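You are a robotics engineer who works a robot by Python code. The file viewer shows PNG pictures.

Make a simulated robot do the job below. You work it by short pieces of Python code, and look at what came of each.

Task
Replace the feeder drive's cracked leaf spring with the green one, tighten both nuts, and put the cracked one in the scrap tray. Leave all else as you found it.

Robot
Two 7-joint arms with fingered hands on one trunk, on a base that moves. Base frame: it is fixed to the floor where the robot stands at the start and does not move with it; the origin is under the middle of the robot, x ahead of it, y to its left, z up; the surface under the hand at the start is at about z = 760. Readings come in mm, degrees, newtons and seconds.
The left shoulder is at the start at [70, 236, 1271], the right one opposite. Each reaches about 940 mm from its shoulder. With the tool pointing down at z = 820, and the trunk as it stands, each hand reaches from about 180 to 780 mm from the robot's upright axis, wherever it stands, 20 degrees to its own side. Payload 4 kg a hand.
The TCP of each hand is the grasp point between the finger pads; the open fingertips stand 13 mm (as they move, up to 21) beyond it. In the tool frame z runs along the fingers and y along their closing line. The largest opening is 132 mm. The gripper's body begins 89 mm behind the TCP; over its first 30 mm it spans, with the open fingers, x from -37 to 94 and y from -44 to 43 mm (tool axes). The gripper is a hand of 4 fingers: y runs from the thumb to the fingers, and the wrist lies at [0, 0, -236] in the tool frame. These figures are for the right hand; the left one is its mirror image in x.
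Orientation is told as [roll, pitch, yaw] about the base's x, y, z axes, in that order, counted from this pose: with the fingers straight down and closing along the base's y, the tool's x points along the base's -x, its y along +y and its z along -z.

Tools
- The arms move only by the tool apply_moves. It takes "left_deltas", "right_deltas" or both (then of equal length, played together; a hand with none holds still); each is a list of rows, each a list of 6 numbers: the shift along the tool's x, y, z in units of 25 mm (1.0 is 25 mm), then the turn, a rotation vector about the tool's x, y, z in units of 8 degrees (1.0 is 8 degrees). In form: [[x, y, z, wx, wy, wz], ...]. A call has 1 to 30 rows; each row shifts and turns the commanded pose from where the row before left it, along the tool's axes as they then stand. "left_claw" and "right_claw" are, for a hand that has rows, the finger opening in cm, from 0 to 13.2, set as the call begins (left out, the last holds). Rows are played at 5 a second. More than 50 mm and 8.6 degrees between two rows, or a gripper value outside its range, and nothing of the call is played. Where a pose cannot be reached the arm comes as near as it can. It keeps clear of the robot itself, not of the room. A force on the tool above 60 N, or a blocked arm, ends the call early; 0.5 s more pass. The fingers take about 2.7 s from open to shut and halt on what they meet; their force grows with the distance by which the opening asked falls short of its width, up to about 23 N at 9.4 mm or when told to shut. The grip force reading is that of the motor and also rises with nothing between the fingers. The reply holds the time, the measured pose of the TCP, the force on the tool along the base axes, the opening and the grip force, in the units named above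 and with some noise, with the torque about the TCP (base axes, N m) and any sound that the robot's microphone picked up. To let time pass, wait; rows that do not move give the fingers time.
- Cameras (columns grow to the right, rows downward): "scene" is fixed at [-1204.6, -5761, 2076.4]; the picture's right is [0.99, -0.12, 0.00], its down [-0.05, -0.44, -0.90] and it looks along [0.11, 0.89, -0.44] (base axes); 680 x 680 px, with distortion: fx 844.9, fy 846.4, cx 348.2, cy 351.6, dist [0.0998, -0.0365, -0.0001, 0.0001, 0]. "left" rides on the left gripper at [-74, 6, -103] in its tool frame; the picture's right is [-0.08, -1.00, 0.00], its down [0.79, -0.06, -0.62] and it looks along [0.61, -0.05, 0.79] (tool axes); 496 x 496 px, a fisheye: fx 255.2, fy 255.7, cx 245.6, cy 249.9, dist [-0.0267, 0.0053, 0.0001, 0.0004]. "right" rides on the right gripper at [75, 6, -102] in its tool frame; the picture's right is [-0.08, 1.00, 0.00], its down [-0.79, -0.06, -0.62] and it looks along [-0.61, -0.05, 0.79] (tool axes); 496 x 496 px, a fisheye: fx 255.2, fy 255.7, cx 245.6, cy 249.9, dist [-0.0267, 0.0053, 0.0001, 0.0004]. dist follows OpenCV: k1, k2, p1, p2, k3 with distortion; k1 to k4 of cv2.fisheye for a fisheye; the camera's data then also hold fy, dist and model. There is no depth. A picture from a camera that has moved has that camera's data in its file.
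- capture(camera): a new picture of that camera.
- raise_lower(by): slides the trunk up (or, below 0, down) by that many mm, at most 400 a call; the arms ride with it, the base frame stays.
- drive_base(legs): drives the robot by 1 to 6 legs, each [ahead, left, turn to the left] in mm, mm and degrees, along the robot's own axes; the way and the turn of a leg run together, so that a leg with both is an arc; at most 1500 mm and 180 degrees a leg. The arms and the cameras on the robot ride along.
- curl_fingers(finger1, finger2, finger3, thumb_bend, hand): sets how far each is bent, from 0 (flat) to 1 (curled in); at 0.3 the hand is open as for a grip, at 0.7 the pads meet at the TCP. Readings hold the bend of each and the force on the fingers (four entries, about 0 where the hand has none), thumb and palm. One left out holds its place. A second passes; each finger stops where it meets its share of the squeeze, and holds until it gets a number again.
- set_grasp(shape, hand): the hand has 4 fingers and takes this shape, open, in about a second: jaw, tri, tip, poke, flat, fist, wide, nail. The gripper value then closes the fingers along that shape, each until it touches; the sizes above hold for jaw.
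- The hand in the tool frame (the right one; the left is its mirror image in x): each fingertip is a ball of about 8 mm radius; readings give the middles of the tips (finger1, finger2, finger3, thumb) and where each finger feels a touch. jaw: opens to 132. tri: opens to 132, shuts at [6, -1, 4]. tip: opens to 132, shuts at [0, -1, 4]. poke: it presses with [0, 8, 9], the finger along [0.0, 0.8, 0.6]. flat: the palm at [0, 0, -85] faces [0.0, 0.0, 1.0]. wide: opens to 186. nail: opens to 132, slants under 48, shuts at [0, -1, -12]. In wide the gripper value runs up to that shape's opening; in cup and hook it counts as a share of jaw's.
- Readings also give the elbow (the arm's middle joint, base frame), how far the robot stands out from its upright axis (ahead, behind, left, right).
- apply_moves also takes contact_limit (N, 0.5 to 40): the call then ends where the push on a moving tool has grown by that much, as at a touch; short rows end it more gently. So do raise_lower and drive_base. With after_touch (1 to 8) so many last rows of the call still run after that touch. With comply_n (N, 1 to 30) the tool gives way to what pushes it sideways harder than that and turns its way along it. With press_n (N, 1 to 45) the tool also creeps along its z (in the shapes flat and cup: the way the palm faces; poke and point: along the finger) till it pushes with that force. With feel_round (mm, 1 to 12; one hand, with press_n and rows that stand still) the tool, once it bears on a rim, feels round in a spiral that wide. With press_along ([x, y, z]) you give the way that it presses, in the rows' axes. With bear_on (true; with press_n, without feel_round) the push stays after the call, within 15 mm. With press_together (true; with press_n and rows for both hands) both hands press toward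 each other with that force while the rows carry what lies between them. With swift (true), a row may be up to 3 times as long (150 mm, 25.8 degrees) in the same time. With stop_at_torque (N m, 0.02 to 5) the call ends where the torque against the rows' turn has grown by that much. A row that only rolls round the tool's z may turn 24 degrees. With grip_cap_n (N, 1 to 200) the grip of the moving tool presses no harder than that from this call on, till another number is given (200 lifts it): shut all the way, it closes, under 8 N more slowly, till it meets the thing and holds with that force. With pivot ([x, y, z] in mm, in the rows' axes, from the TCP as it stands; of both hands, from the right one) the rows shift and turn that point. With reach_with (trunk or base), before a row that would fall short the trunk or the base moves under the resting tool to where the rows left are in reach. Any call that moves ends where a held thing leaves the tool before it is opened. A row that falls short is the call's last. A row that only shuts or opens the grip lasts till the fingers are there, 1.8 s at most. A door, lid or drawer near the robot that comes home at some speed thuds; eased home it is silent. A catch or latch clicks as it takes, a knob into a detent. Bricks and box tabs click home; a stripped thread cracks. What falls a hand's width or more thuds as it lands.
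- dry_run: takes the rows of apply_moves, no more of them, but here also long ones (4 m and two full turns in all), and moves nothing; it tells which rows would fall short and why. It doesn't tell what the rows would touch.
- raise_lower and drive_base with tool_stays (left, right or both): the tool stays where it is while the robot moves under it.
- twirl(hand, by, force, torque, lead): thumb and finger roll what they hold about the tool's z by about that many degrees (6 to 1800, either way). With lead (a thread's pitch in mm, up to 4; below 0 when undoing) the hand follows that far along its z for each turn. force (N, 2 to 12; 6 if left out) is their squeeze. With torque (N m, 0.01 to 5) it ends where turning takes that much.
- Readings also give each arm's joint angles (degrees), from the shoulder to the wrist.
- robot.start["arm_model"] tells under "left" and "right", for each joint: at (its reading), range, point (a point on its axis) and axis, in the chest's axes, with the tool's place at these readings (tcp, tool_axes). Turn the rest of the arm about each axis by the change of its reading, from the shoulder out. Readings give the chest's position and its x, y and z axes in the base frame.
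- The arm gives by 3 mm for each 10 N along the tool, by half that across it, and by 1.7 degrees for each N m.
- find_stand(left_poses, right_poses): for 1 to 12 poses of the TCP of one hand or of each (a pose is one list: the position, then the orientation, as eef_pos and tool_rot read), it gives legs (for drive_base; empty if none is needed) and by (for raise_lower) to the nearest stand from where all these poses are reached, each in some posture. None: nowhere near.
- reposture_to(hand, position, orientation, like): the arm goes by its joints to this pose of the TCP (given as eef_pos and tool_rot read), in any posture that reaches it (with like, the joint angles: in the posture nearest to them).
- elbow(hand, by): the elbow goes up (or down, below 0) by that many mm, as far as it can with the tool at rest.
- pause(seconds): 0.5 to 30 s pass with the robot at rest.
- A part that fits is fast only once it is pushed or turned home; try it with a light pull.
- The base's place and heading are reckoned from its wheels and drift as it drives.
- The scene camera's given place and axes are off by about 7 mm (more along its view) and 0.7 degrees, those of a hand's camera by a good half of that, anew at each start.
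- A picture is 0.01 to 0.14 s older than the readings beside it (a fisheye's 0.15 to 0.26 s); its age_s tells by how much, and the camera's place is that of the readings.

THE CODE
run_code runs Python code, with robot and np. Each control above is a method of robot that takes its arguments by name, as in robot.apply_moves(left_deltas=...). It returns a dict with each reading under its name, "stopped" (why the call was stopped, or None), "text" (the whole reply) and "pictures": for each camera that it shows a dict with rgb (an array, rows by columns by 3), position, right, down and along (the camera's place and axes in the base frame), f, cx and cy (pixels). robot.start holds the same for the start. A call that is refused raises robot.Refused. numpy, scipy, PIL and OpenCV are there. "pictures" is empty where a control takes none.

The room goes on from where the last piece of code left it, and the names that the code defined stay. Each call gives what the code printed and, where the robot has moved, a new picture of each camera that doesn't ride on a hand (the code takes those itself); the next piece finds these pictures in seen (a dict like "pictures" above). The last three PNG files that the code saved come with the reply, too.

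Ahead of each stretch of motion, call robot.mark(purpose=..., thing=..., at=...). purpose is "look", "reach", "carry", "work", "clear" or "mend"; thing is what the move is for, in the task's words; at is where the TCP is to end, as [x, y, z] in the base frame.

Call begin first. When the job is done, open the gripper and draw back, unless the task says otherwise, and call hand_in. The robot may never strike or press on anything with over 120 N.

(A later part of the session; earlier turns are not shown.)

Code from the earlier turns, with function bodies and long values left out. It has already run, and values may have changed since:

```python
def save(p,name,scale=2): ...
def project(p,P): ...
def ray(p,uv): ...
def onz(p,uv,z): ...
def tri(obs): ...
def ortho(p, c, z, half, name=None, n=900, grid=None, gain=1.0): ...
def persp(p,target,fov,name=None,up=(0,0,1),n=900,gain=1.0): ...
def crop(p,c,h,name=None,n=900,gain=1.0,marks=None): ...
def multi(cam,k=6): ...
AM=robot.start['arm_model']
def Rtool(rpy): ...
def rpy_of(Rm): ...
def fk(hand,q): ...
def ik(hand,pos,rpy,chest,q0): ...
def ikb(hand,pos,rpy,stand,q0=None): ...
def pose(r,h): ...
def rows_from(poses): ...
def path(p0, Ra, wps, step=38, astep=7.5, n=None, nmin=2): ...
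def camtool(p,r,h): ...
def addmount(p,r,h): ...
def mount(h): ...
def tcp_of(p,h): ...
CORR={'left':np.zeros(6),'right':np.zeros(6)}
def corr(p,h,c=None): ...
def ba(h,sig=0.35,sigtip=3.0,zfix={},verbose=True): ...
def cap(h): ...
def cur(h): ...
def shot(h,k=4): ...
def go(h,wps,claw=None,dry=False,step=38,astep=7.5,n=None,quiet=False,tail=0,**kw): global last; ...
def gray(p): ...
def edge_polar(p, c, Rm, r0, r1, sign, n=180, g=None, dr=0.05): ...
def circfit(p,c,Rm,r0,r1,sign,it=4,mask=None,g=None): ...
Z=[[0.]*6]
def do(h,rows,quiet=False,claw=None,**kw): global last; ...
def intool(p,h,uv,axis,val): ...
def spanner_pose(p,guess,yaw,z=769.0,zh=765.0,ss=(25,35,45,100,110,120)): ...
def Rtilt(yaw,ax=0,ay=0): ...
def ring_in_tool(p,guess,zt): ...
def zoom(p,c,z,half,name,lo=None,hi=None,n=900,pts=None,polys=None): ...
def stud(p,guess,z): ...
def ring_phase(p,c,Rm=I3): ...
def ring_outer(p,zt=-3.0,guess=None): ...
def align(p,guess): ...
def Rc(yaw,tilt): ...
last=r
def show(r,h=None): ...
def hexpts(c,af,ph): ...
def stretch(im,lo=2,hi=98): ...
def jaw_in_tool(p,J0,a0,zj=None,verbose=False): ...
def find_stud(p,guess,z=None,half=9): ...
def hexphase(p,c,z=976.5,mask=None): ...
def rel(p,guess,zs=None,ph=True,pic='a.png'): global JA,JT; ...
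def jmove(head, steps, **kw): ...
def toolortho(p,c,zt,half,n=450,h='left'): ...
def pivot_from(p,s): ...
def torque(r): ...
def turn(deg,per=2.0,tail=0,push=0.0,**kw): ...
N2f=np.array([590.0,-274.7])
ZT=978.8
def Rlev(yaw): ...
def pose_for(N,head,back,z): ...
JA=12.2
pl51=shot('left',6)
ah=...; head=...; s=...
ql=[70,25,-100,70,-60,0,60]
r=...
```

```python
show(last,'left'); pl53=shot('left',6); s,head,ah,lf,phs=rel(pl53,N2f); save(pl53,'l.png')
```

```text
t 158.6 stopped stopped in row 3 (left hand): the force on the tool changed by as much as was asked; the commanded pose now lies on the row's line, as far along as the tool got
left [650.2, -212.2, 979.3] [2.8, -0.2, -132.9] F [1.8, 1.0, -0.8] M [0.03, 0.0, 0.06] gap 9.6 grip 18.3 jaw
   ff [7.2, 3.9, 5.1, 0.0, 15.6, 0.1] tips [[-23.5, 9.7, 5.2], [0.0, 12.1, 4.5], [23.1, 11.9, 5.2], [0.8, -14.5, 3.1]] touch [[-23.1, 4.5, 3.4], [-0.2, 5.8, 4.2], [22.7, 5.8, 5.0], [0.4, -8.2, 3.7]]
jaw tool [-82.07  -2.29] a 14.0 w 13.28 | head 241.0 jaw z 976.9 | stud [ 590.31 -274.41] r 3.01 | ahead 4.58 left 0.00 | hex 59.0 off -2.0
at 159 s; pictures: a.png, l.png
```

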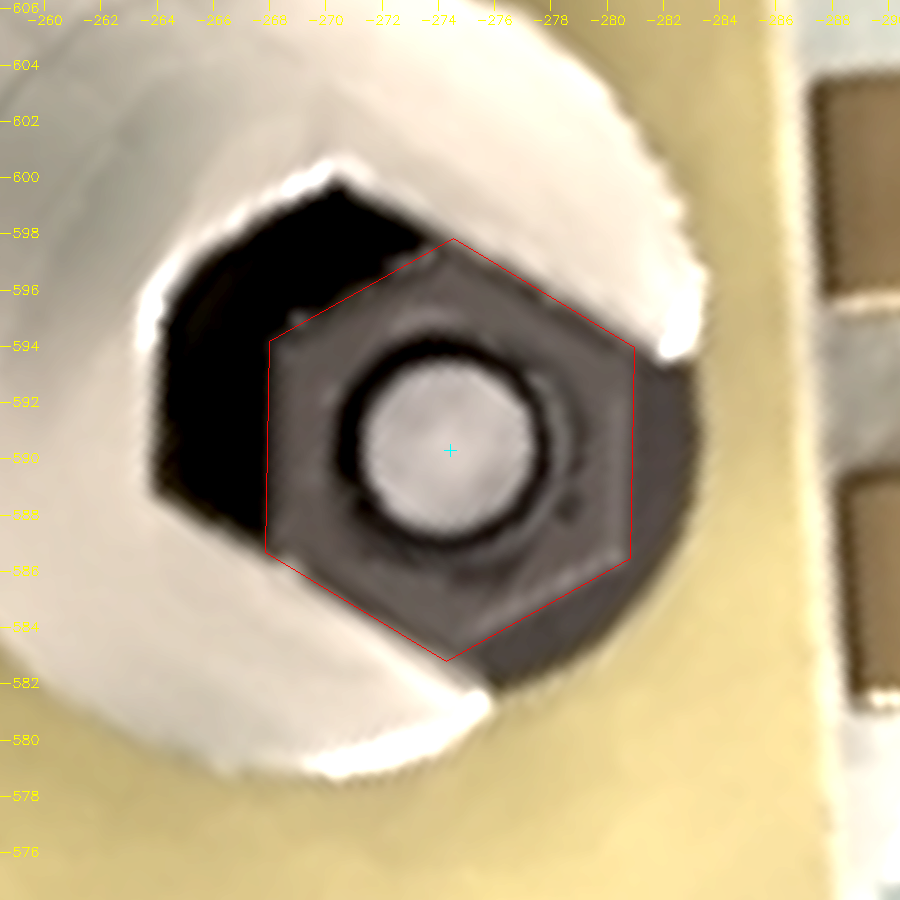

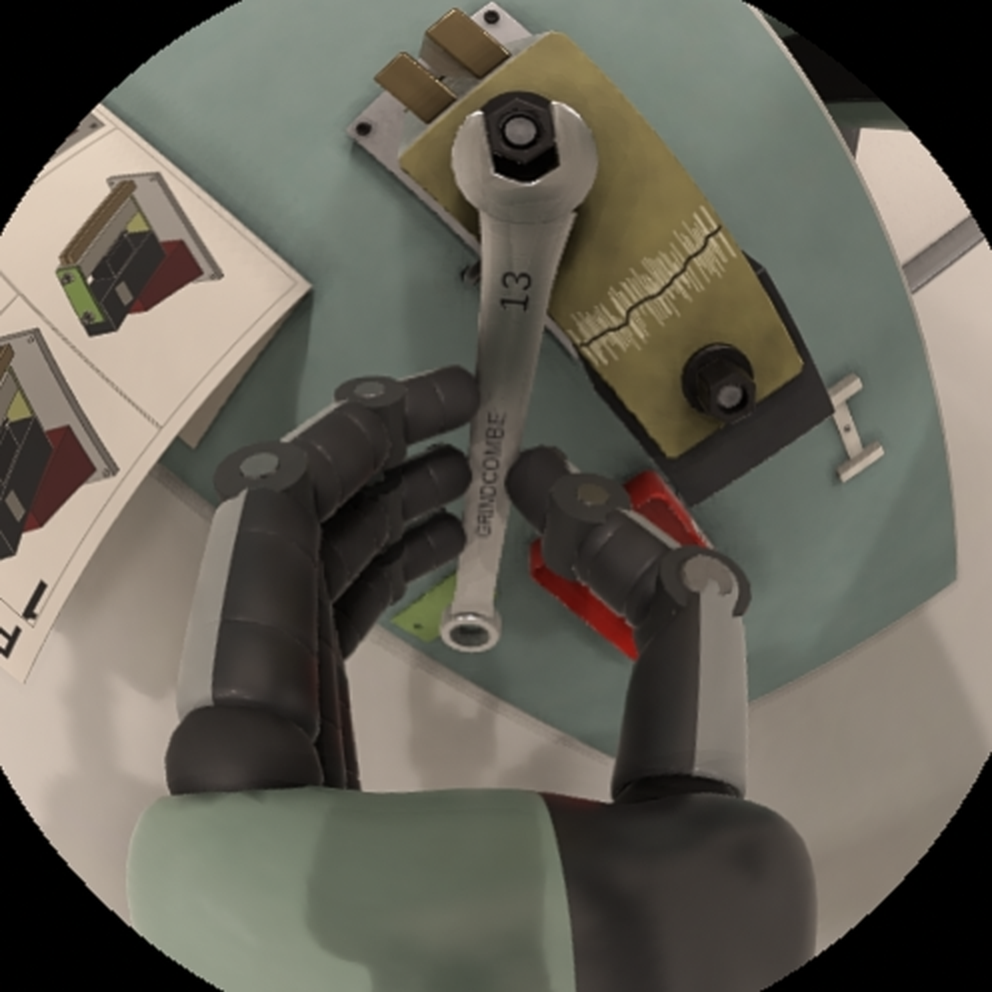

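```python
PIV=pivot_from(pl53,s)
def withdraw(head,back_deg):
    t,Rm=cur('left'); a=Rm.T@np.array([0,0,1.]); f=Rm.T@np.array([np.cos(np.radians(head)),np.sin(np.radians(head)),0])
    rows=[[0,0,0]+list(a*back_deg/8)]+[list((-k*f+u*a)/25)+[0,0,0] for k,u in ((3,0),(4,0),(5,0),(5,0.5))]
    r=do('left',rows,quiet=True,pivot=[float(x) for x in PIV],contact_limit=12); print(r['stopped'],r['left_finger_gap'],r['left_contact_force']); return r
r=withdraw(head-1.5,-2.5)
if not r['stopped']:
    t,Rm=cur('left')
    r=go('left',[(t+[3,22,24],Rlev(226)),((600,-60,1000),Rlev(240)),((510,25,900),Rlev(265)),((477.5,36,800),Rlev(278.5)),((477.3,36,791),Rlev(279))],step=34)
    pl54=shot('left'); save(pl54,'l.png'); ortho(pl54,(480,15),772,95,'b.png',grid=10,gain=1.2)
```

```text
None 9.0 [0.0, 0.1, -1.0]
t 163.7 stopped stopped in row 16 (left hand): the held thing left the tool; the commanded pose is now the measured one
left [478.2, 38.5, 798.2] [2.3, 0.5, -81.6] F [0.6, -0.1, 0.4] M [0.02, 0.03, 0.02] gap 0.2 grip 5.0 jaw
   ff [0.1, 0.0, 0.0, 0.1, 0.1, 0.0] tips [[-23.2, 3.9, 5.2], [0.4, 8.7, 6.5], [22.9, 6.4, 4.6], [-0.7, -7.2, 3.7]] touch None
   cur [477.31  37.45 797.6 ] [  2.24   0.43 -81.59]
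at 164 s; pictures: scene, l.png, b.png
```

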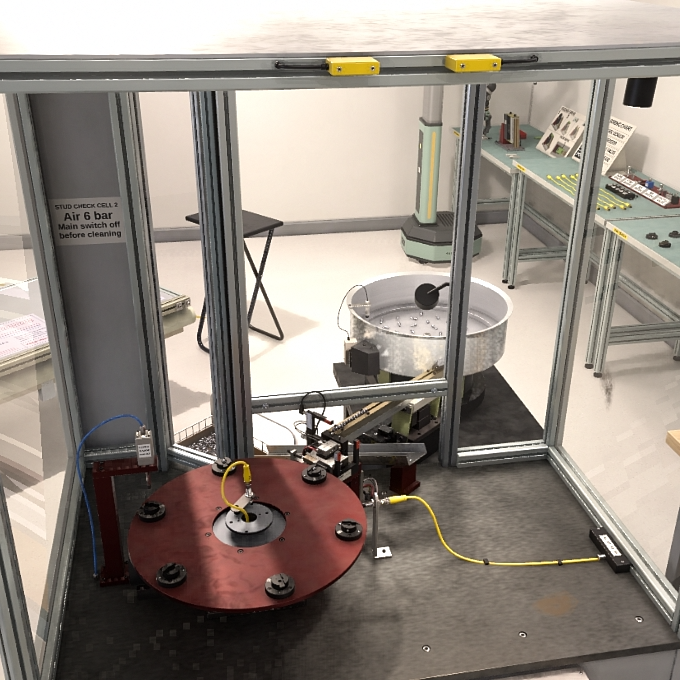

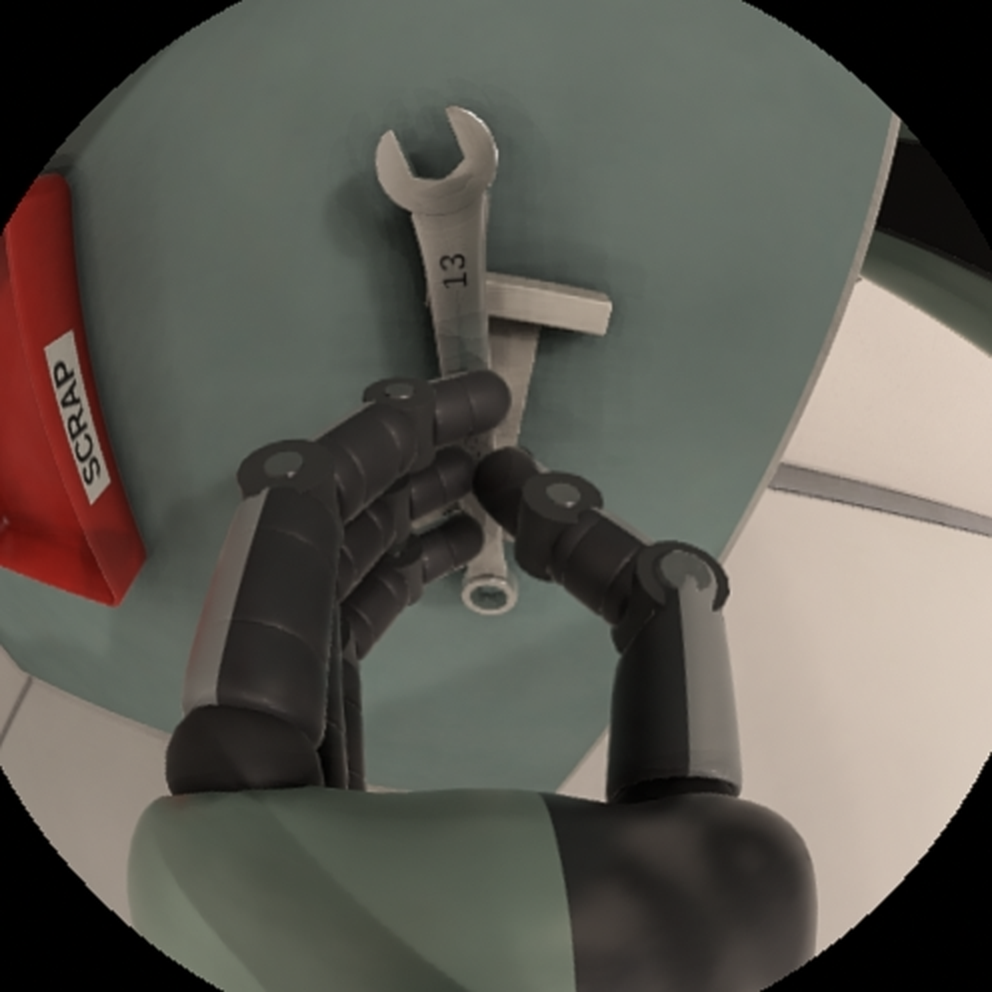

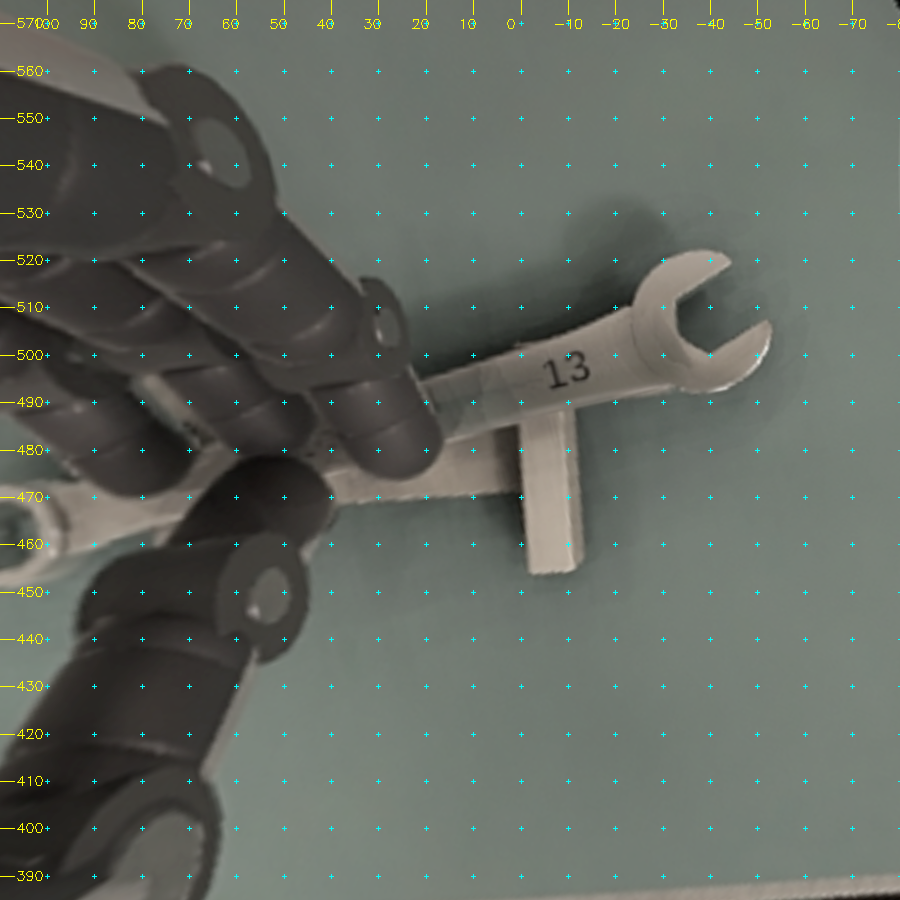

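```python
robot.mark(purpose='reach',thing='cracked leaf spring',at=[585,-10,1075])
wps=[((480,34,850),(0,0,250)),((497,15,980),(0,0,170)),((513,-5,1075),(0,0,94))]
d=go('left',wps,dry=True,astep=8.2)
if 'every row is in reach' in d['text']:
    r=go('left',wps,claw=8.0,astep=8.2,quiet=True,grip_cap_n=200); print(r['stopped'],r['left_eef_pos'],r['left_joint angles'])
    if not r['stopped']:
        r=robot.drive_base(legs=[[72,0,0]]); last=r; show(r); print(r['robot x, y, heading'],r['chest position'],r['right_joint angles'])
        pl55=shot('left'); pr55=shot('right'); save(pl55,'l.png'); save(pr55,'r.png')
```

```text
25 rows every row is in reach
left fingertips at the last pose, as now bent (base frame): [[508.0, 18.0, 1070.0], [504.0, -5.0, 1069.0], [509.0, -28.0, 1070.0], [520.0, -4.0, 1072.0]]
None [512.2, -4.0, 1073.9] [114.8, 42.1, -115.0, 142.2, -70.9, 5.1, 10.7]
t 171.4 stopped None
left [586.4, -4.3, 1072.7] [0.3, 0.0, 93.8] F [0.2, -0.2, 0.7] M [-0.01, 0.02, 0.0] gap 78.3 grip 0.1 jaw
   ff [0.0, 0.0, 0.0, 0.0, 0.0, 0.0] tips [[-23.1, 48.4, 5.6], [-0.3, 47.8, 4.8], [23.1, 48.8, 5.3], [-0.2, -48.7, 4.2]] touch None
right [649.7, -553.0, 1228.2] [0.1, 0.2, -0.1] F [-0.3, -0.1, -0.1] M [-0.02, -0.03, 0.01] gap 132.1 grip 0.1 jaw
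   ff [0.1, 0.0, 0.1, 0.0, 0.0, 0.0] tips [[23.1, 74.7, 5.0], [-0.6, 73.9, 5.3], [-22.2, 74.7, 5.2], [-0.1, -75.2, 4.5]] touch None
[241.9, -180.8, -0.1] [247.8, -182.7, 1373.6] [-11.9, 126.7, 22.8, 124.0, -73.7, 33.2, 50.4]
at 171 s; pictures: scene, l.png, r.png
```

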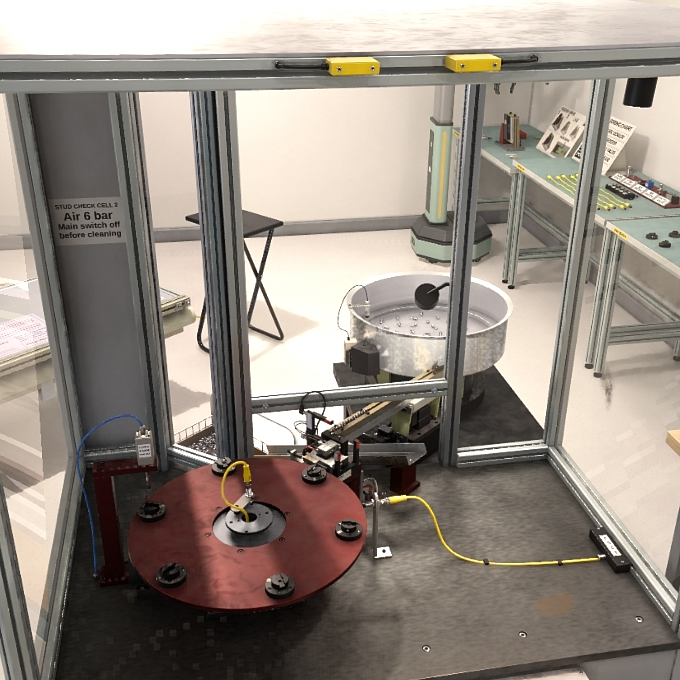

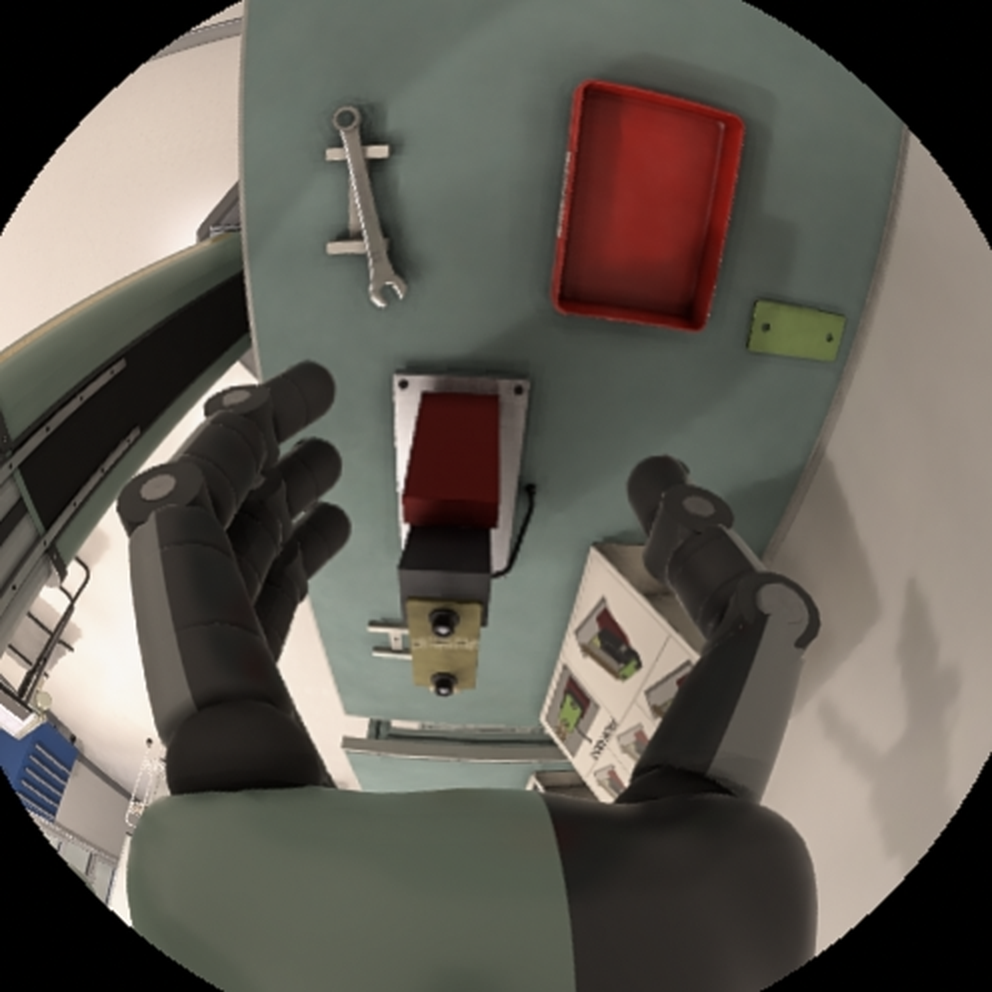

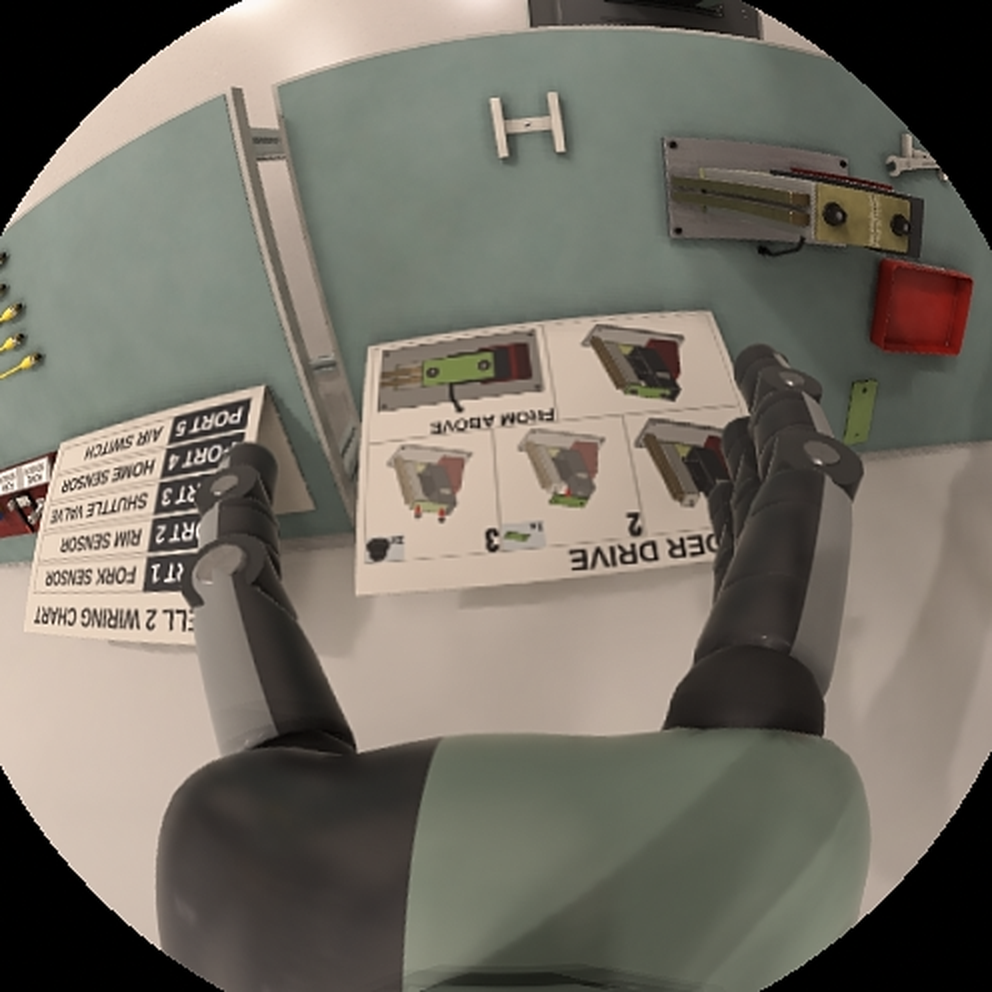

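```python
print(CORR)
ps=robot.capture(camera='scene')['pictures']['scene']; save(ps,'s.png')
pl=shot('left'); save(pl,'l.png'); pr=shot('right'); save(pr,'r.png')
```

```text
{'left': array([ 1.87, -2.08, -4.5 , -0.07,  0.04,  0.43]), 'right': array([0., 0., 0., 0., 0., 0.])}
at 171 s; pictures: s.png, l.png, r.png
```

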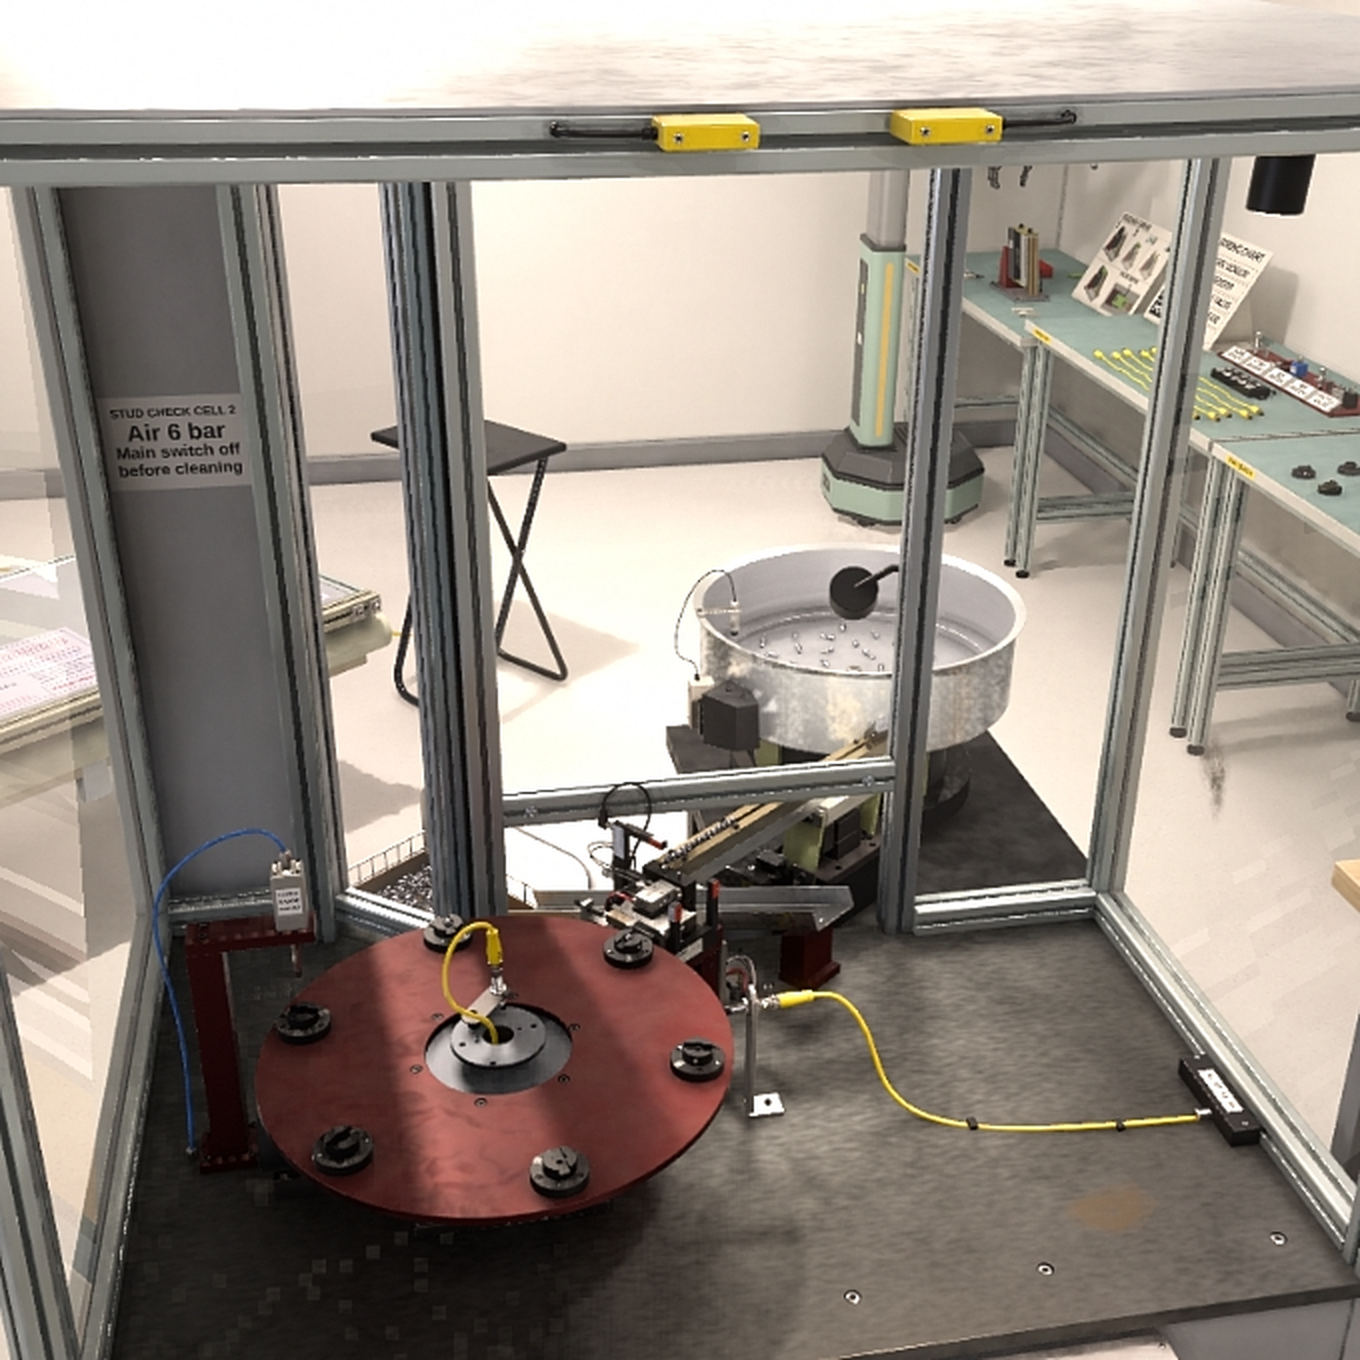

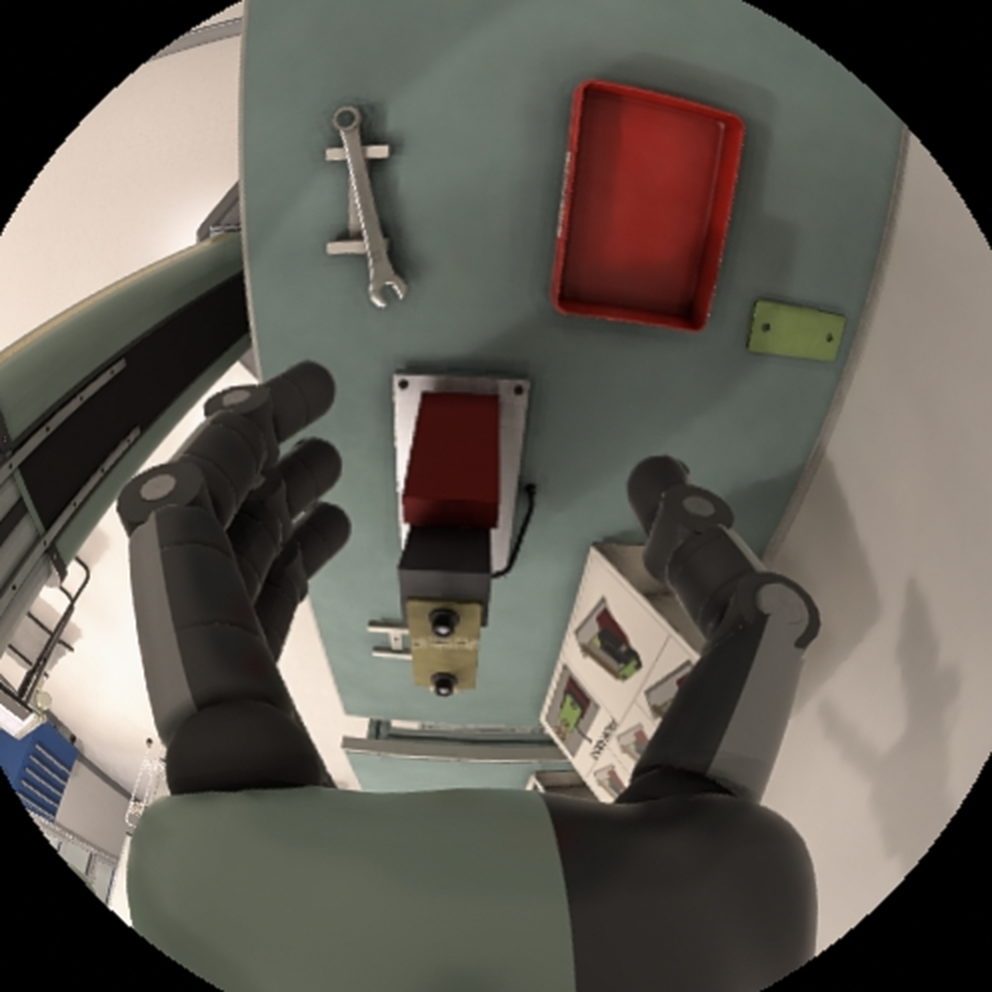

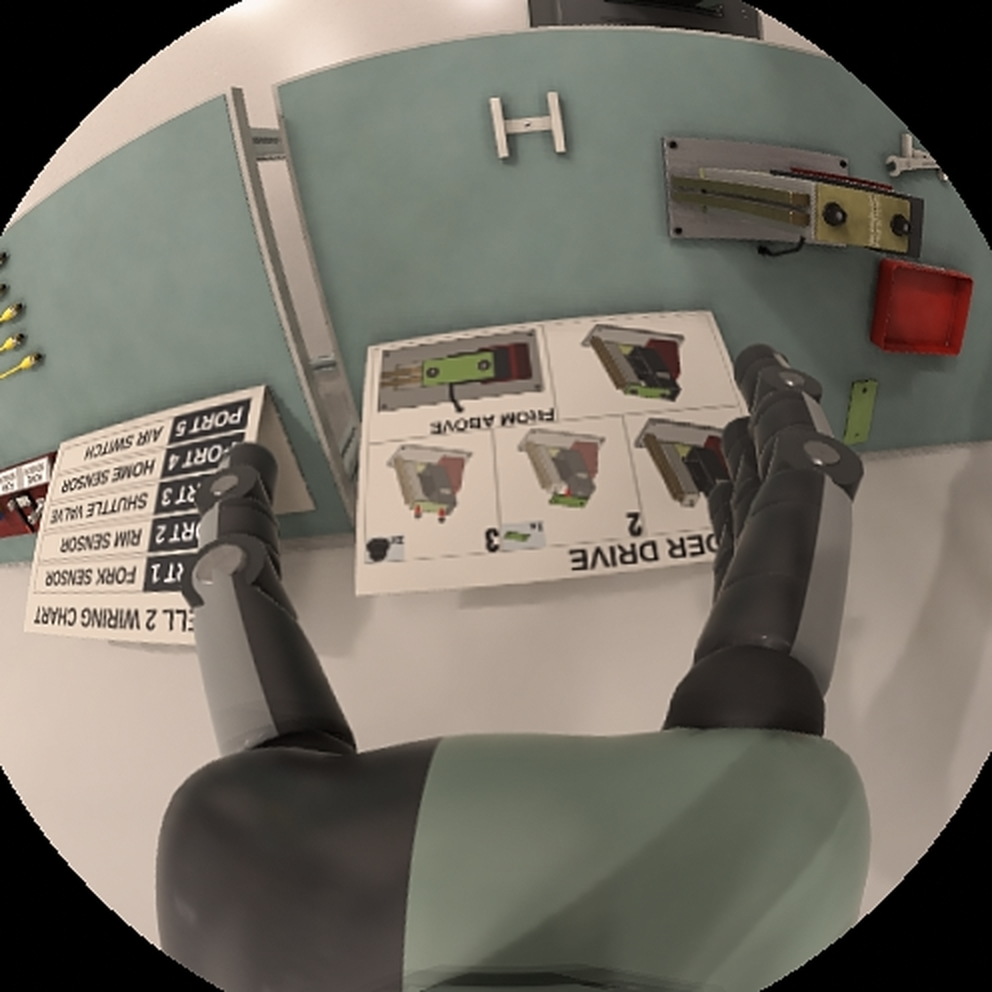

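```python
pl56,pr56=pl,pr
for g in [(584,-196),(589.5,-275.5)]:
    try: print(find_stud(pl56,g))
    except Exception as e: print(e)
ortho(pl56,(587,-236),975.2,70,'a.png',grid=20,gain=1.4)
ortho(pr56,(587,-236),975.2,70,'b.png',grid=20,gain=1.4)
for yw in [61,94,121]:
    print('L',yw); go('left',[((584,-196,1020),(0,0,yw)),((584,-196,978),(0,0,yw))],dry=True)
for yw in [-121,-61,-1,59]:
    print('R',yw); go('right',[((589.5,-290,1060),(0,0,yw)),((589.5,-275.5,978),(0,0,yw))],dry=True)
print(AM['right']['range'])
```

```text
(array([ 583.28, -196.28,  975.2 ]), np.float64(3.0237008433711687))
(array([ 588.9, -276.3,  975.2]), np.float64(3.224655621853901))
L 61
10 rows every row is in reach
left fingertips at the last pose, as now bent (base frame): [[552.0, -153.0, 973.0], [540.0, -173.0, 973.0], [529.0, -193.0, 973.0], [625.0, -220.0, 974.0]]
L 94
10 rows every row is in reach
left fingertips at the last pose, as now bent (base frame): [[533.0, -177.0, 973.0], [535.0, -200.0, 973.0], [536.0, -223.0, 973.0], [631.0, -193.0, 974.0]]
L 121
10 rows every row is in reach
left fingertips at the last pose, as now bent (base frame): [[529.0, -202.0, 973.0], [541.0, -221.0, 973.0], [553.0, -241.0, 973.0], [624.0, -171.0, 975.0]]
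R -121
21 rows right hand would fall short: row 12, 13, 14, 15, 16, 17, 18, 19 (row 12: joint 1, 5, 7 at its end (1 is at the shoulder); short by 9.0 mm and 3.0 degrees; another posture of the arm reaches the last pose; with reach_with the robot looks for a place from which the rows are in reach)
right fingertips at the last pose, as now bent (base frame): [[661.0, -293.0, 975.0], [649.0, -312.0, 975.0], [637.0, -332.0, 975.0], [522.0, -236.0, 975.0]]
R -61
13 rows right hand would fall short: row 9, 10, 11, 12 (row 9: joint 1, 2 at its end (1 is at the shoulder); short by 23.0 mm and 5.0 degrees; another posture of the arm reaches the last pose; with reach_with the robot looks for a place from which the rows are in reach)
right fingertips at the last pose, as now bent (base frame): [[639.0, -218.0, 975.0], [651.0, -238.0, 975.0], [662.0, -259.0, 975.0], [520.0, -311.0, 976.0]]
R -1
13 rows right hand would fall short: row 9, 10, 11, 12 (row 9: joint 1, 2 at its end (1 is at the shoulder); short by 23.0 mm and 0.0 degrees; another posture of the arm reaches the last pose; with reach_with the robot looks for a place from which the rows are in reach)
right fingertips at the last pose, as now bent (base frame): [[564.0, -200.0, 975.0], [587.0, -200.0, 975.0], [610.0, -201.0, 975.0], [585.0, -349.0, 976.0]]
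R 59
13 rows right hand would fall short: row 9, 10, 11, 12 (row 9: joint 1, 2 at its end (1 is at the shoulder); short by 23.0 mm and 5.0 degrees; another posture of the arm reaches the last pose; with reach_with the robot looks for a place from which the rows are in reach)
right fingertips at the last pose, as now bent (base frame): [[511.0, -256.0, 975.0], [523.0, -236.0, 975.0], [535.0, -216.0, 975.0], [650.0, -313.0, 976.0]]
[[-66.0, 170.0], [-23.0, 147.0], [-147.0, 147.0], [2.0, 144.0], [-84.0, 84.0], [-115.0, 115.0], [-172.0, 172.0]]
at 171 s; pictures: scene, a.png, b.png
```

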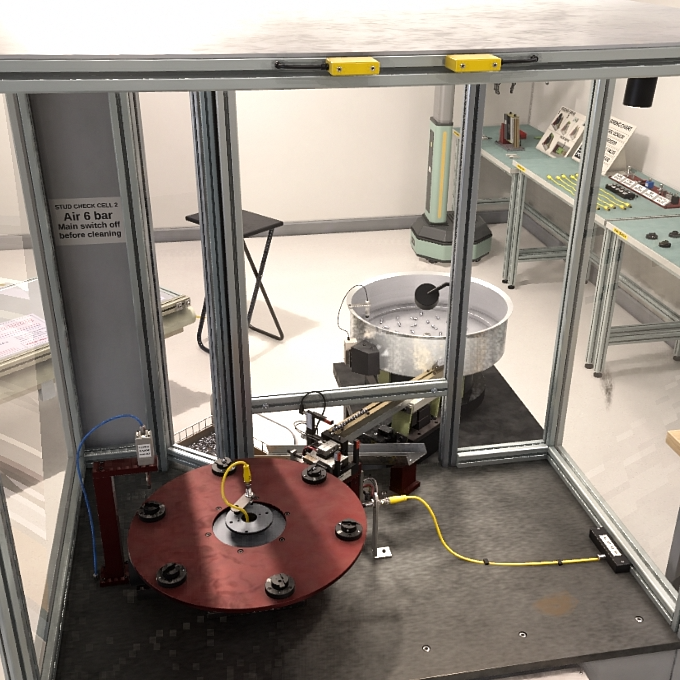

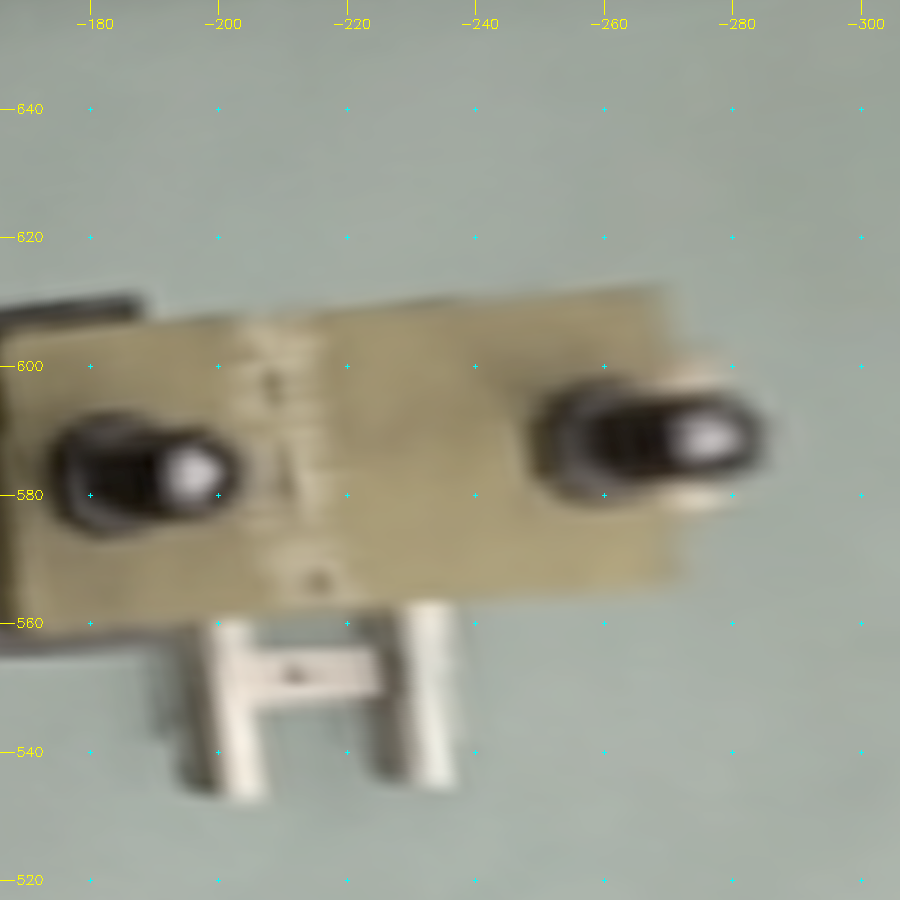

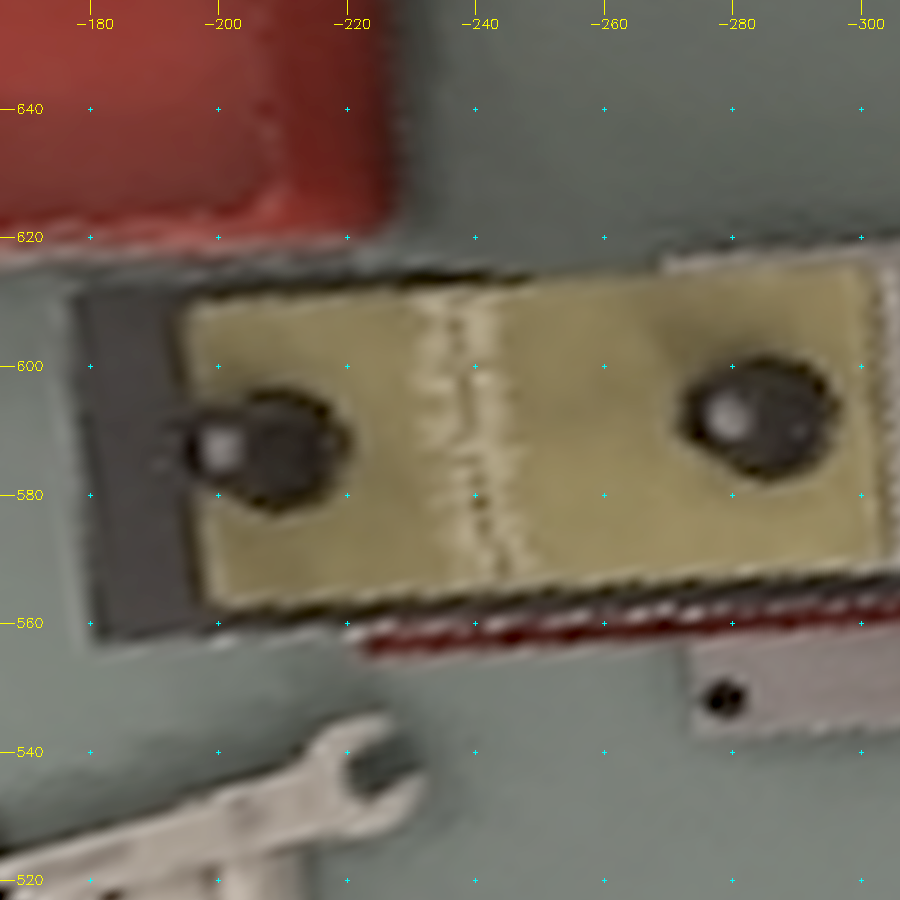

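```python
N1=np.array([583.3,-196.3]); N2=np.array([588.9,-276.3])
robot.mark(purpose='reach',thing='left nut',at=[583.3,-196.3,978])
last=robot.set_grasp(shape='tip',hand='left'); show(last,'left')
r=go('left',[((584,-150,1045),(0,0,112)),((583.3,-196.3,1003),(0,0,121))],claw=2.6,step=30,tail=3)
pl57=shot('left'); save(pl57,'l.png')
print(find_stud(pl57,N1))
ortho(pl57,N1,975.2,25,'a.png',grid=5,gain=1.6)
```

```text
t 172.3 stopped None
left [583.7, -5.3, 1074.7] [0.0, 0.0, 93.7] F [-0.3, -0.1, -1.4] M [0.0, -0.01, 0.0] gap 128.2 grip 0.0 tip
   ff [0.1, 0.0, 0.1, 0.0, 0.0, 0.0] tips [[-23.6, 96.8, -6.6], [0.1, 72.4, 4.6], [22.9, 98.0, -8.5], [0.5, -72.3, 4.3]] touch None
t 175.7 stopped None
left [583.8, -198.0, 1001.2] [-0.2, 0.0, 121.0] F [0.4, 0.3, -0.5] M [0.01, 0.0, 0.03] gap 26.2 grip 0.0 tip
   ff [0.0, 0.1, 0.1, 0.0, 0.0, 0.1] tips [[-23.5, 103.0, -12.6], [-0.4, 20.6, 4.4], [23.2, 99.7, -10.0], [0.6, -22.7, 3.6]] touch None
   cur [ 582.25 -199.26 1001.06] [ -0.23  -0.01 120.96]
(array([ 583.55, -197.17,  975.2 ]), np.float64(3.096585255681657))
at 176 s; pictures: scene, l.png, a.png
```

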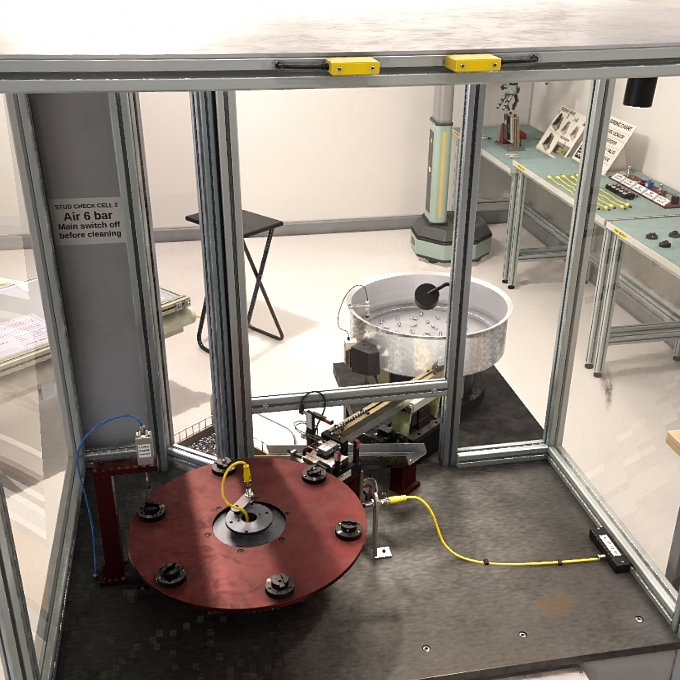

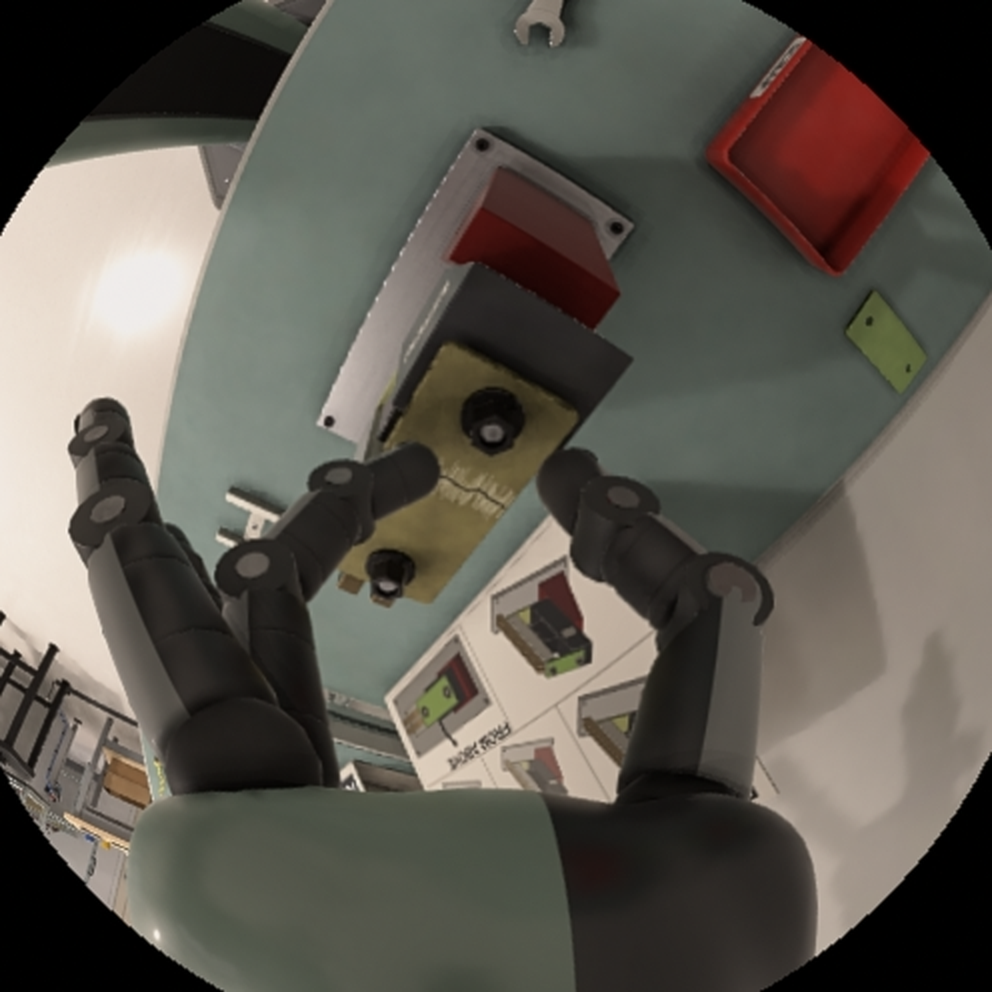

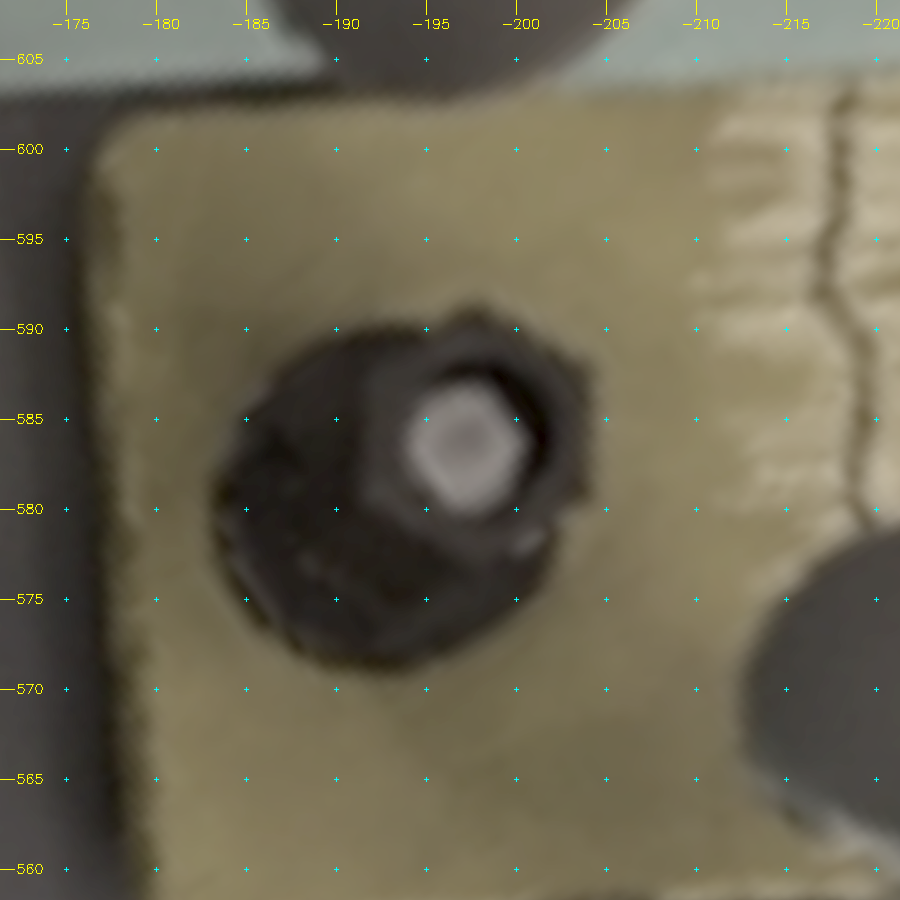

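```python
P=np.array([cur('left')[0] for _ in range(8)]); print(P, P.mean(0))
def stud_tool(p,h,g,z=None):
    c,rad=find_stud(p,g,z); t,Rm=tcp_of(p,h); return Rm.T@(c-t),c,rad,t
print(stud_tool(pl57,'left',N1)); print(stud_tool(pl57,'left',N2))
print(hexphase(pl57,find_stud(pl57,N1)[0]))
```

```text
[[ 582.27 -199.24 1001.07]
 [ 582.27 -199.24 1001.07]
 [ 582.27 -199.24 1001.07]
 [ 582.27 -199.24 1001.07]
 [ 582.27 -199.24 1001.07]
 [ 582.27 -199.24 1001.07]
 [ 582.27 -199.24 1001.07]
 [ 582.27 -199.24 1001.07]] [ 582.27 -199.24 1001.07]
(array([-1.11, -2.06, 25.88]), array([ 583.55, -197.17,  975.2 ]), np.float64(3.096585255681657), array([ 582.27, -199.24, 1001.07]))
(array([68.88, 33.81, 25.71]), array([ 588.8 , -275.64,  975.2 ]), np.float64(2.9867381814194767), array([ 582.27, -199.24, 1001.07]))
52.0
at 176 s; pictures: none, as the robot has not moved
```

```python
def tmove(h,d,n=3,tail=1,rot=(0,0,0),**kw):
    w=np.array([1,2,2,2,2,2,2,2,2,2,2,2][:n-1]+[1.]) if n>1 else np.array([1.]); w=w/w.sum()
    rows=[list(np.r_[np.array(d,float)/25*x,np.array(rot,float)/8*x]) for x in w]+Z*tail
    return do(h,rows,**kw)
r=tmove('left',(-1.1,-1.06,22.8),n=4,contact_limit=4)
pl58=shot('left'); save(pl58,'l.png')
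print(stud_tool(pl58,'left',N1))
crop(pl58,project(pl58,np.r_[N1,975.2])[0],60,'a.png',1.6)
```

```text
t 177.1 stopped None
left [584.3, -194.1, 980.5] [-0.2, 0.0, 121.0] F [0.2, 0.9, 2.3] M [-0.01, -0.01, 0.0] gap 26.2 grip 0.1 tip
   ff [0.0, 0.1, 0.0, 0.0, 1.3, 0.0] tips [[-23.5, 103.0, -12.6], [-0.4, 20.6, 4.4], [23.2, 99.7, -10.0], [0.6, -22.7, 3.6]] touch [None, None, None, [-0.1, -26.2, 14.9]]
   cur [ 584.79 -193.98  978.16] [ -0.14   0.06 121.05]
(array([-0.59,  0.98,  2.99]), array([ 583.65, -193.98,  975.2 ]), np.float64(3.0664066584552474), array([ 584.78, -193.98,  978.19]))
at 177 s; pictures: scene, l.png
```

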